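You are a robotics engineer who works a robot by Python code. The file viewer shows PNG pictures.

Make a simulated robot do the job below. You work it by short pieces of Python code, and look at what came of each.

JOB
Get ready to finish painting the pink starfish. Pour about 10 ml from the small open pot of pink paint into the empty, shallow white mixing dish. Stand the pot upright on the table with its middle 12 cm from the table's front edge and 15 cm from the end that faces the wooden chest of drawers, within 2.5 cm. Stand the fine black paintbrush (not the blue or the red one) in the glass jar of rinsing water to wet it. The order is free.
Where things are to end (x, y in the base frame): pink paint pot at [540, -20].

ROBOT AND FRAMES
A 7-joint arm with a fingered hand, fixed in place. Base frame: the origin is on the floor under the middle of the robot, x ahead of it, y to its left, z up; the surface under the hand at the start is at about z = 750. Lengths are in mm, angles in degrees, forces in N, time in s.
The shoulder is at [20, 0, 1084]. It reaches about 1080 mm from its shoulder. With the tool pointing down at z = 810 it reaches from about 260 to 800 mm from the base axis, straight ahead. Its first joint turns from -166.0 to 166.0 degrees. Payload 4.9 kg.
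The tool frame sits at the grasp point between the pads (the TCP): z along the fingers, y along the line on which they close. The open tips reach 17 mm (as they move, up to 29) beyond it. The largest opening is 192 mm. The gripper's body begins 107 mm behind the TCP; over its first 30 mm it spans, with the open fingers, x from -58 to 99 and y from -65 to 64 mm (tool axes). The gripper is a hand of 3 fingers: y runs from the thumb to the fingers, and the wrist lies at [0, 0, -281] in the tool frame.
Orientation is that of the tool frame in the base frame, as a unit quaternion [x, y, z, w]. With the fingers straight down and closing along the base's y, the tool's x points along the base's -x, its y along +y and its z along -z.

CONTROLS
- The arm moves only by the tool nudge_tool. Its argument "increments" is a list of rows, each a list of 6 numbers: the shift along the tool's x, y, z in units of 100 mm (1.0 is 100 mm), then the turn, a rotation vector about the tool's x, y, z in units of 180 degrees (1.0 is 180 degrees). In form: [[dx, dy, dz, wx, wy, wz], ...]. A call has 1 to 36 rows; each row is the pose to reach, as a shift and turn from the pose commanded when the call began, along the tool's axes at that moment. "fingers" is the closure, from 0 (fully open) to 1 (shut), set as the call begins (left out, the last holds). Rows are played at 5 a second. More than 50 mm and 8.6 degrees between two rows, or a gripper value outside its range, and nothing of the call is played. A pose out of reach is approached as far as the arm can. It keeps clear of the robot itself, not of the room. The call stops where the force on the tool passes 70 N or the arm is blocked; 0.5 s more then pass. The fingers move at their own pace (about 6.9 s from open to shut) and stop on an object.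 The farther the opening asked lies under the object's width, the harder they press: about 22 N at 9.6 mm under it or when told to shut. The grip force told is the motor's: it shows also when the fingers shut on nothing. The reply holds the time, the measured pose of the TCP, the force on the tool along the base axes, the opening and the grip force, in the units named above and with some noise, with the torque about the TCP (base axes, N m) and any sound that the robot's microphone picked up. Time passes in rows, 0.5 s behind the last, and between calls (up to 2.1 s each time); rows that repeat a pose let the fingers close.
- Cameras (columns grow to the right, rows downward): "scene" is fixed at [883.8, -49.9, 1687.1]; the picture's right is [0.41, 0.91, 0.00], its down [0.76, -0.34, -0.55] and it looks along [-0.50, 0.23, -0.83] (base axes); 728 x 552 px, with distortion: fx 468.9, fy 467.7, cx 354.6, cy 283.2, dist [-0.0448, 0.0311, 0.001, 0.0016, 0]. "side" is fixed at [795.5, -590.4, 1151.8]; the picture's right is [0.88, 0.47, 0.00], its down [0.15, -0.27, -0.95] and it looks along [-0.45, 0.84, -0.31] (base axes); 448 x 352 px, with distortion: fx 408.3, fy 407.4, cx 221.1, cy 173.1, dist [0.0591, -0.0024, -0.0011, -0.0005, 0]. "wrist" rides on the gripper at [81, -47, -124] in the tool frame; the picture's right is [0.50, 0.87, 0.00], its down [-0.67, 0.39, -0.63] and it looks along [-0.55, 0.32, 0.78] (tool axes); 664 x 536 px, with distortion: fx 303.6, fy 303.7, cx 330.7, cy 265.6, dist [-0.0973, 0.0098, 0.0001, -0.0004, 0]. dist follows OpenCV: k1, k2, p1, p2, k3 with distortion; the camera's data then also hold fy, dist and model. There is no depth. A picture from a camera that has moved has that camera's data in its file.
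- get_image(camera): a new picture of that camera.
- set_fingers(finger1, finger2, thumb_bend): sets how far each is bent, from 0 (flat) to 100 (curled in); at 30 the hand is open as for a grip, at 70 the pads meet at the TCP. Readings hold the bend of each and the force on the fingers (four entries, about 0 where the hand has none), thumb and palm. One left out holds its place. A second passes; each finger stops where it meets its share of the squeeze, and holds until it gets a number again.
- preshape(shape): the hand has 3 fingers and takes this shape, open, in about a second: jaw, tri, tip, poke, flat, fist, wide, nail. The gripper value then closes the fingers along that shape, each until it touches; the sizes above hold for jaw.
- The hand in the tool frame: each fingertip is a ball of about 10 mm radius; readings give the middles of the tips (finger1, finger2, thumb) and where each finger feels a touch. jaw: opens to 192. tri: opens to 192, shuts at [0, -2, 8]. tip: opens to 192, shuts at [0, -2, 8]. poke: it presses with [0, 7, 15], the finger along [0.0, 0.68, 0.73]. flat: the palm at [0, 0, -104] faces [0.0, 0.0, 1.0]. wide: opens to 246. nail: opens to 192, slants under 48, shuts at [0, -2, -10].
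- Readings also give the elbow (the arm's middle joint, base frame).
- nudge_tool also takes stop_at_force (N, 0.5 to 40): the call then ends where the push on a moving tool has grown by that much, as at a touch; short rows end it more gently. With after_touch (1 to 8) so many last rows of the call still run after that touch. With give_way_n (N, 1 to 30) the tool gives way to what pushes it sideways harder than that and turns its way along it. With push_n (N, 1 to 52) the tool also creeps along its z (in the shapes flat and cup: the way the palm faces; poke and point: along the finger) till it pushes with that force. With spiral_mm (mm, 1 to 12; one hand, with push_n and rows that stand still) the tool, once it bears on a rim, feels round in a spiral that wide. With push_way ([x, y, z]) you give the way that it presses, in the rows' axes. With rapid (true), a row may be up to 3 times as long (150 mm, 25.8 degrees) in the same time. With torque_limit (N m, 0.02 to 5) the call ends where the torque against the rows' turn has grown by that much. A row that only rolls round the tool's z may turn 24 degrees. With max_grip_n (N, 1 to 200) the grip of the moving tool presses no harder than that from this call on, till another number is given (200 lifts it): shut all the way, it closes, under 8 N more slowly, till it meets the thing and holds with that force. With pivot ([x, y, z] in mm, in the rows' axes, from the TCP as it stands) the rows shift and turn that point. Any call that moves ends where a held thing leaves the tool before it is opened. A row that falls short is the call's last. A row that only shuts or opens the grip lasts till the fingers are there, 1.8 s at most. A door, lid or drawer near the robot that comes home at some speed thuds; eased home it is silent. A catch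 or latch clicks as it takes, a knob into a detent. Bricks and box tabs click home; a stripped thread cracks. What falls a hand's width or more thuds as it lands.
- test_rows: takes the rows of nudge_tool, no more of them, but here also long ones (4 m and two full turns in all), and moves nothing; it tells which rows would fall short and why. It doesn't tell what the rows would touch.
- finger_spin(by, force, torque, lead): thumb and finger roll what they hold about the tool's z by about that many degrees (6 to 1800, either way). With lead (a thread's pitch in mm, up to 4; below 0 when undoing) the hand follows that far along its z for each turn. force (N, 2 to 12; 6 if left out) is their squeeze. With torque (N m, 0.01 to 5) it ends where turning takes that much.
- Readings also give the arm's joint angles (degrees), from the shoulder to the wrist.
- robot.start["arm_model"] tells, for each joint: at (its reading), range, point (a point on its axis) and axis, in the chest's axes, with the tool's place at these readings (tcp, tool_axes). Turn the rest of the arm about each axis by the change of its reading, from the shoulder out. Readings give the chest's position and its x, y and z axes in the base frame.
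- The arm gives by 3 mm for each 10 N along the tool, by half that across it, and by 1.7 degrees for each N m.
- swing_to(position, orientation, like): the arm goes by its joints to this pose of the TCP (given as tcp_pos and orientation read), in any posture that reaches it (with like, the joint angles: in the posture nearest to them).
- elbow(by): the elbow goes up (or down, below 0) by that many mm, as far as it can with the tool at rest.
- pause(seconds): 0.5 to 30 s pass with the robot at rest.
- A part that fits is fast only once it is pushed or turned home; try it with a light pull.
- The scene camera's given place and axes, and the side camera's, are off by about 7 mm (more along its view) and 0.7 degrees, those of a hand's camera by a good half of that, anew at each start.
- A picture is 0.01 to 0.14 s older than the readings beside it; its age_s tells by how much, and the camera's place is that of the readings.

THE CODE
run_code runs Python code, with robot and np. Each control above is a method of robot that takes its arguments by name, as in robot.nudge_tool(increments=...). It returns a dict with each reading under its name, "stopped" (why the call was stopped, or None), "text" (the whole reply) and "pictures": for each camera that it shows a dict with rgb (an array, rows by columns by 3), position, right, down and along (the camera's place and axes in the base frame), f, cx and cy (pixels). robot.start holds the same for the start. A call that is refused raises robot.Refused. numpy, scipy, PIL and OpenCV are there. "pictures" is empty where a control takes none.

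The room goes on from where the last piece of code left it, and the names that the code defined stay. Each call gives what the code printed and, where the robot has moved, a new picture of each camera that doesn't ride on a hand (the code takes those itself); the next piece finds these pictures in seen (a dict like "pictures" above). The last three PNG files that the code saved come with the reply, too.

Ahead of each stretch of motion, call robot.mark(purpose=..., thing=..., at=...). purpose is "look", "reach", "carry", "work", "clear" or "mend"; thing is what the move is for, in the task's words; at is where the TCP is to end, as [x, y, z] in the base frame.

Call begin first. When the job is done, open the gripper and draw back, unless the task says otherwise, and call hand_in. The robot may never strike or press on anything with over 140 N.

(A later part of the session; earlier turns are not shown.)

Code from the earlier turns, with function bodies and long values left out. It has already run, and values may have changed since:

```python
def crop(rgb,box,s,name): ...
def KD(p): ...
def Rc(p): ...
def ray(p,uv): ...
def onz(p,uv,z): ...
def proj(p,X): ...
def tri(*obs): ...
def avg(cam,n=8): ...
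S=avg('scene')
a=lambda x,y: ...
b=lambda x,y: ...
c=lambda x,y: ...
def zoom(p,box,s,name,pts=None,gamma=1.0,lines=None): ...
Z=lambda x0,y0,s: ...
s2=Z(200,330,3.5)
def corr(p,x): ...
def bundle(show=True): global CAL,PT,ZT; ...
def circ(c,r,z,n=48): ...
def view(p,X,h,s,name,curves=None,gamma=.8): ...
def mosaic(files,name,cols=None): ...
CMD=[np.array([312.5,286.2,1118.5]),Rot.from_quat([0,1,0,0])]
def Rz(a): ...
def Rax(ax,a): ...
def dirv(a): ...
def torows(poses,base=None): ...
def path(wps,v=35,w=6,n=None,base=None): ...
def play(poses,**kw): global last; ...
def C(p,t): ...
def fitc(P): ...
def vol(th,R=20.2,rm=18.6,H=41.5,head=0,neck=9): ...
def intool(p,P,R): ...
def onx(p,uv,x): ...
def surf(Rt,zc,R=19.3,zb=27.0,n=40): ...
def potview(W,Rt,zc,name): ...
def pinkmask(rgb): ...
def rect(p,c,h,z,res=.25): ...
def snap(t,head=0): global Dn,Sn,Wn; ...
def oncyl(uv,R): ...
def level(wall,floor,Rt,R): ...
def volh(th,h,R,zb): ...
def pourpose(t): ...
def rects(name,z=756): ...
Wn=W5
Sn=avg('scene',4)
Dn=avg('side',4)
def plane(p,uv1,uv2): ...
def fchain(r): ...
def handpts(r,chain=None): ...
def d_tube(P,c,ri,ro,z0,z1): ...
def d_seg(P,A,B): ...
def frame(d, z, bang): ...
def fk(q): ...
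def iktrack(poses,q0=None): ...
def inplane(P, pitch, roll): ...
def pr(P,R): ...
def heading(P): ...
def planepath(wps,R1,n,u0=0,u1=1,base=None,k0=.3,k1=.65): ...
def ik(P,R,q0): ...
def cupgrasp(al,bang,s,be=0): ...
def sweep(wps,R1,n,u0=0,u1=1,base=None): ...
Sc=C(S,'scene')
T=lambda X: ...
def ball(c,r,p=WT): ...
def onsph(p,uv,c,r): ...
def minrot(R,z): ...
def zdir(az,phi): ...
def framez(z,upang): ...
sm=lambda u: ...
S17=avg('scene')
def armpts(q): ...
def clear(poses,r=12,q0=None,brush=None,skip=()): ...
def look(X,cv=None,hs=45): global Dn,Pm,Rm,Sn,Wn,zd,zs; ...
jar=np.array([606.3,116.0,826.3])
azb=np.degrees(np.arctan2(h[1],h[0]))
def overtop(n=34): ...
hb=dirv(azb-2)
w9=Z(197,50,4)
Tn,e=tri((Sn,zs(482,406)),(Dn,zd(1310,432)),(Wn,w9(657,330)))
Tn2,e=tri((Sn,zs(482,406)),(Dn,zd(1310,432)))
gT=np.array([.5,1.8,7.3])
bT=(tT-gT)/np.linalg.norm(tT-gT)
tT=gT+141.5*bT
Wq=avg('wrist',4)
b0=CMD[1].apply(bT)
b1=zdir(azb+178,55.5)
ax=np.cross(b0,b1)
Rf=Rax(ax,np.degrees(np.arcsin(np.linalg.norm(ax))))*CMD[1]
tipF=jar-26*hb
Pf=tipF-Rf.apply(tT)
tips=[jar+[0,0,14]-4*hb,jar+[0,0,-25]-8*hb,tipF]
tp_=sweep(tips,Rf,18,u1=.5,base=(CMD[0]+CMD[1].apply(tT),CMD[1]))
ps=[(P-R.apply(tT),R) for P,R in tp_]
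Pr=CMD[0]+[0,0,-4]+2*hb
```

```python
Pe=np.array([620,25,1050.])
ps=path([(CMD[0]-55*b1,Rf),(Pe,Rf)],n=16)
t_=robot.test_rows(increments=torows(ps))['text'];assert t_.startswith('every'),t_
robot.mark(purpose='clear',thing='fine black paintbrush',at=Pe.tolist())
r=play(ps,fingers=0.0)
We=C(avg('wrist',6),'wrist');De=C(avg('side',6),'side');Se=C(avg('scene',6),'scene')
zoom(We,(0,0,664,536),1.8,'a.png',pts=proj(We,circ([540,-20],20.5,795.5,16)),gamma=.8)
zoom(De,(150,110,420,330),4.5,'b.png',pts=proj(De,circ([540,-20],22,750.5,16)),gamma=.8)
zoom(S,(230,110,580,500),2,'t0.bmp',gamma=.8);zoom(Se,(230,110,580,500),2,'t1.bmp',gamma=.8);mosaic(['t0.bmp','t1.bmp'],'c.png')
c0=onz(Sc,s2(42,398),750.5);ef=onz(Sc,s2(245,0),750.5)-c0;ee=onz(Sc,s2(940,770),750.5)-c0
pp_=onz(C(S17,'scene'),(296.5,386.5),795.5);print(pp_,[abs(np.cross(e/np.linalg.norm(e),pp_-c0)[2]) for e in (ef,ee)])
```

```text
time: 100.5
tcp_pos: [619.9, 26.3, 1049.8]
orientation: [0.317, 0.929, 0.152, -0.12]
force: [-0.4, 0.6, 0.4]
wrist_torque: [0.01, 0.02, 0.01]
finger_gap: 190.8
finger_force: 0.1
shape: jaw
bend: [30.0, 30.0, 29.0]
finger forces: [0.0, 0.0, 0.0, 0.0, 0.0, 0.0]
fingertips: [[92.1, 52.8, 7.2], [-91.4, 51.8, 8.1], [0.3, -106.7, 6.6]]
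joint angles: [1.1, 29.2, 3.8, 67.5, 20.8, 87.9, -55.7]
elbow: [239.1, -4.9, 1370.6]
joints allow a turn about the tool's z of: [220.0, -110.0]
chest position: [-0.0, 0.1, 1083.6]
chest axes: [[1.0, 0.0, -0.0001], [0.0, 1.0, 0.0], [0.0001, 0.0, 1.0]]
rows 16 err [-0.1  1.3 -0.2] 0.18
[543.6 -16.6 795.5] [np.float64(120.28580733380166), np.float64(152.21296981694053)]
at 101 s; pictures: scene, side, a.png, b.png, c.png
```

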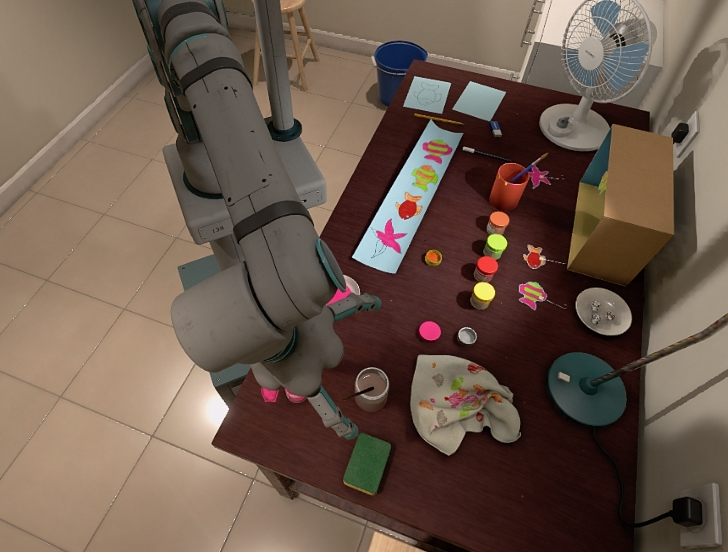

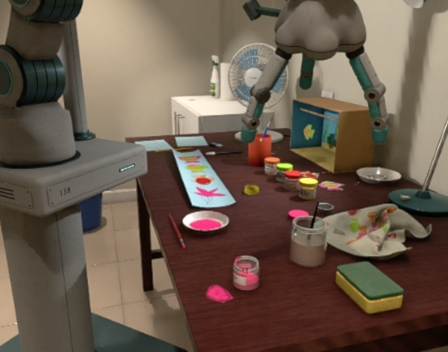

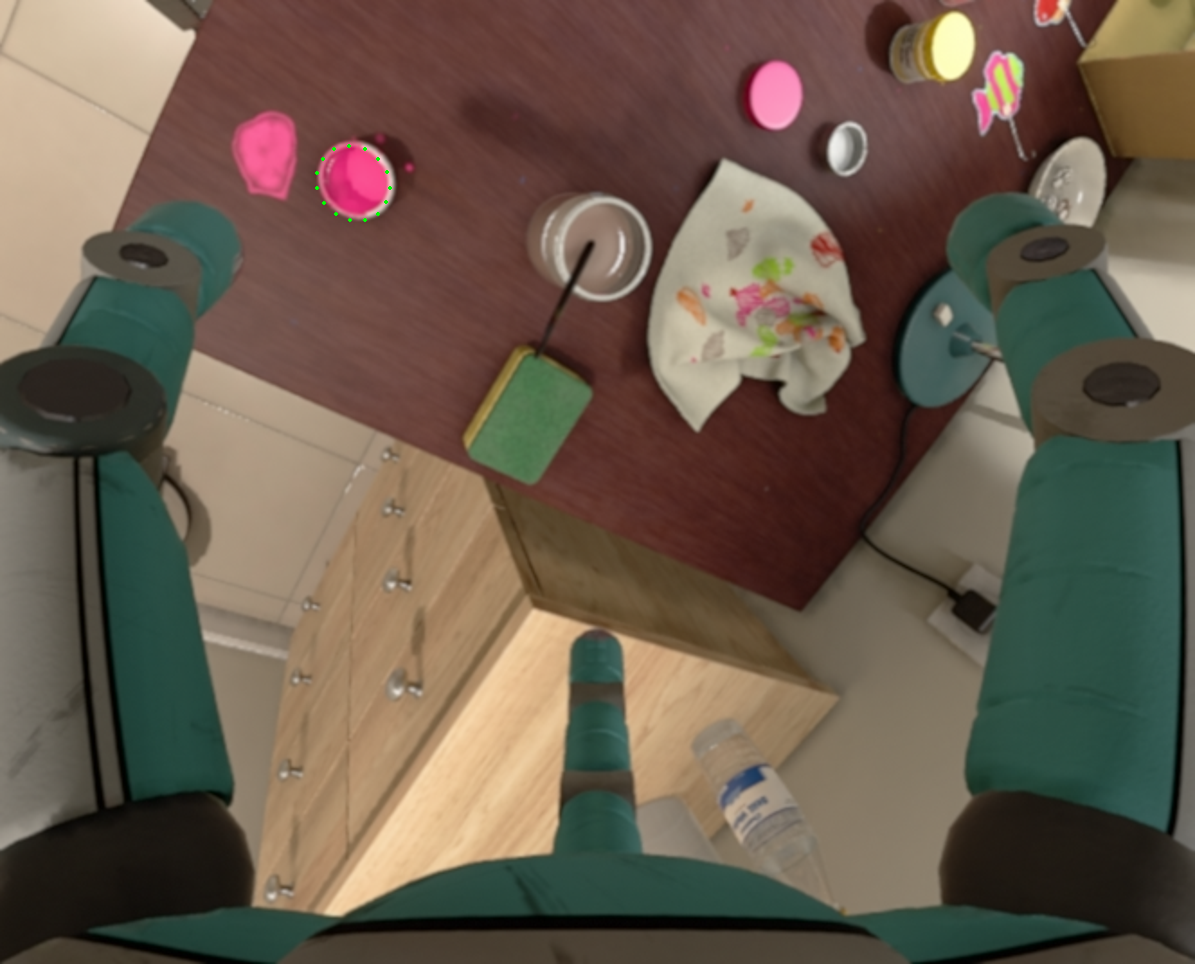

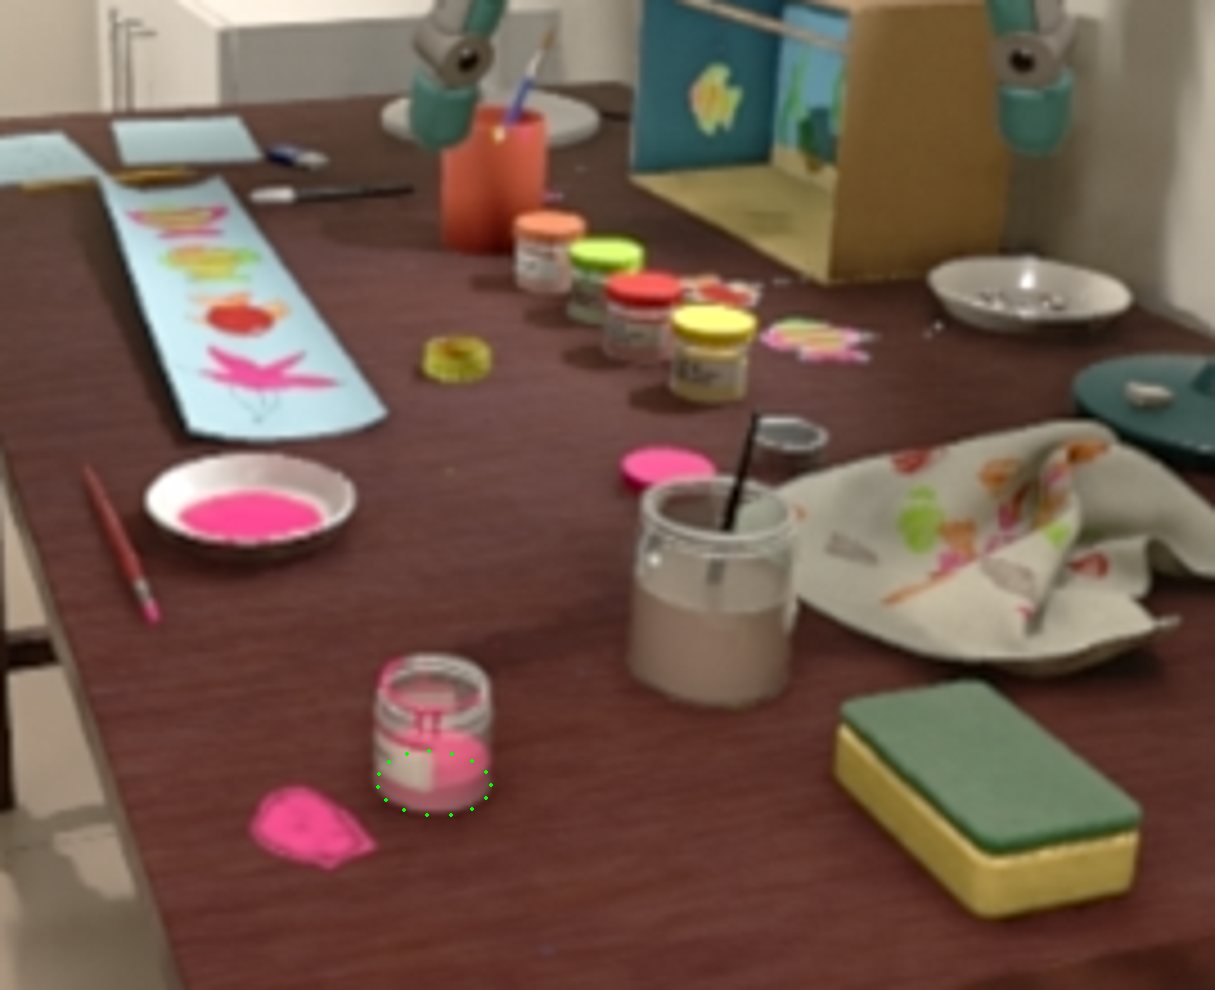

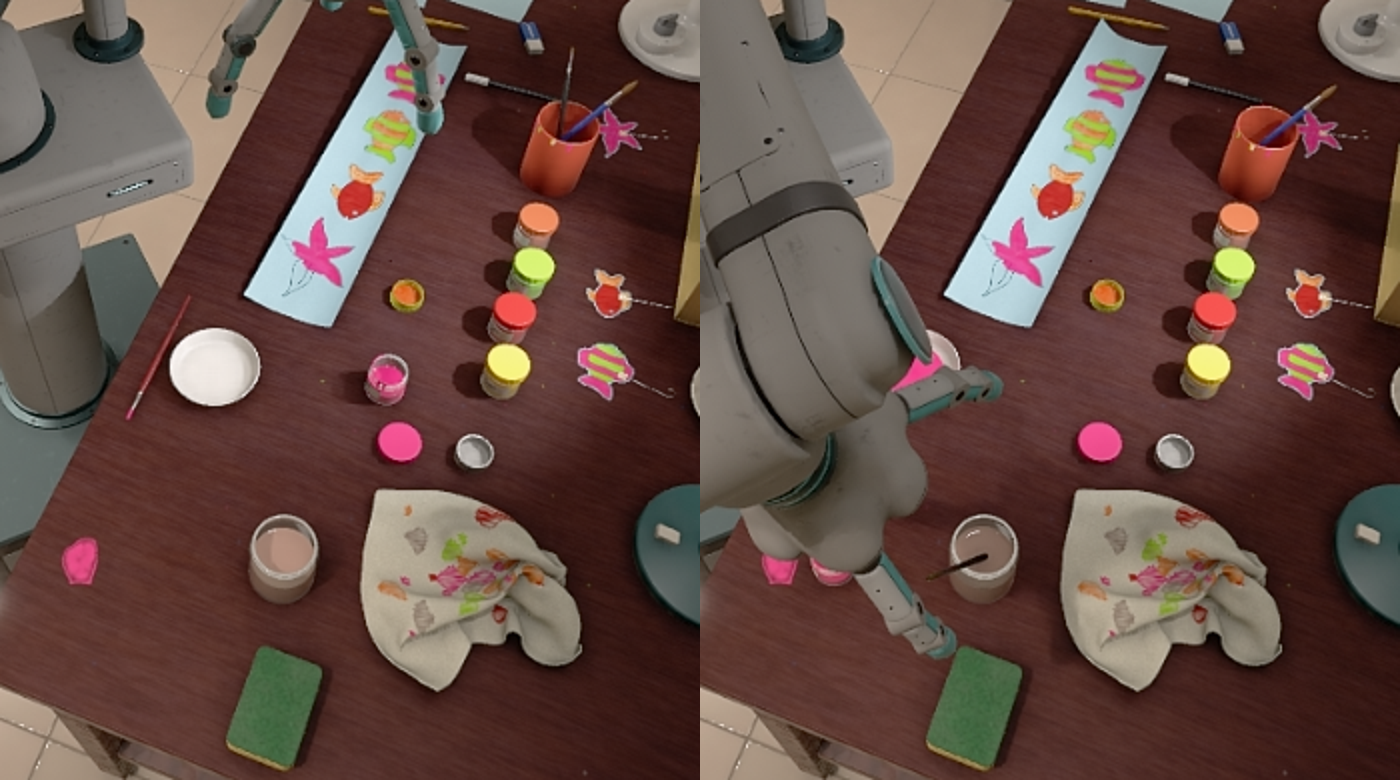

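Request:
hand_in()

```text
Handed in.
```

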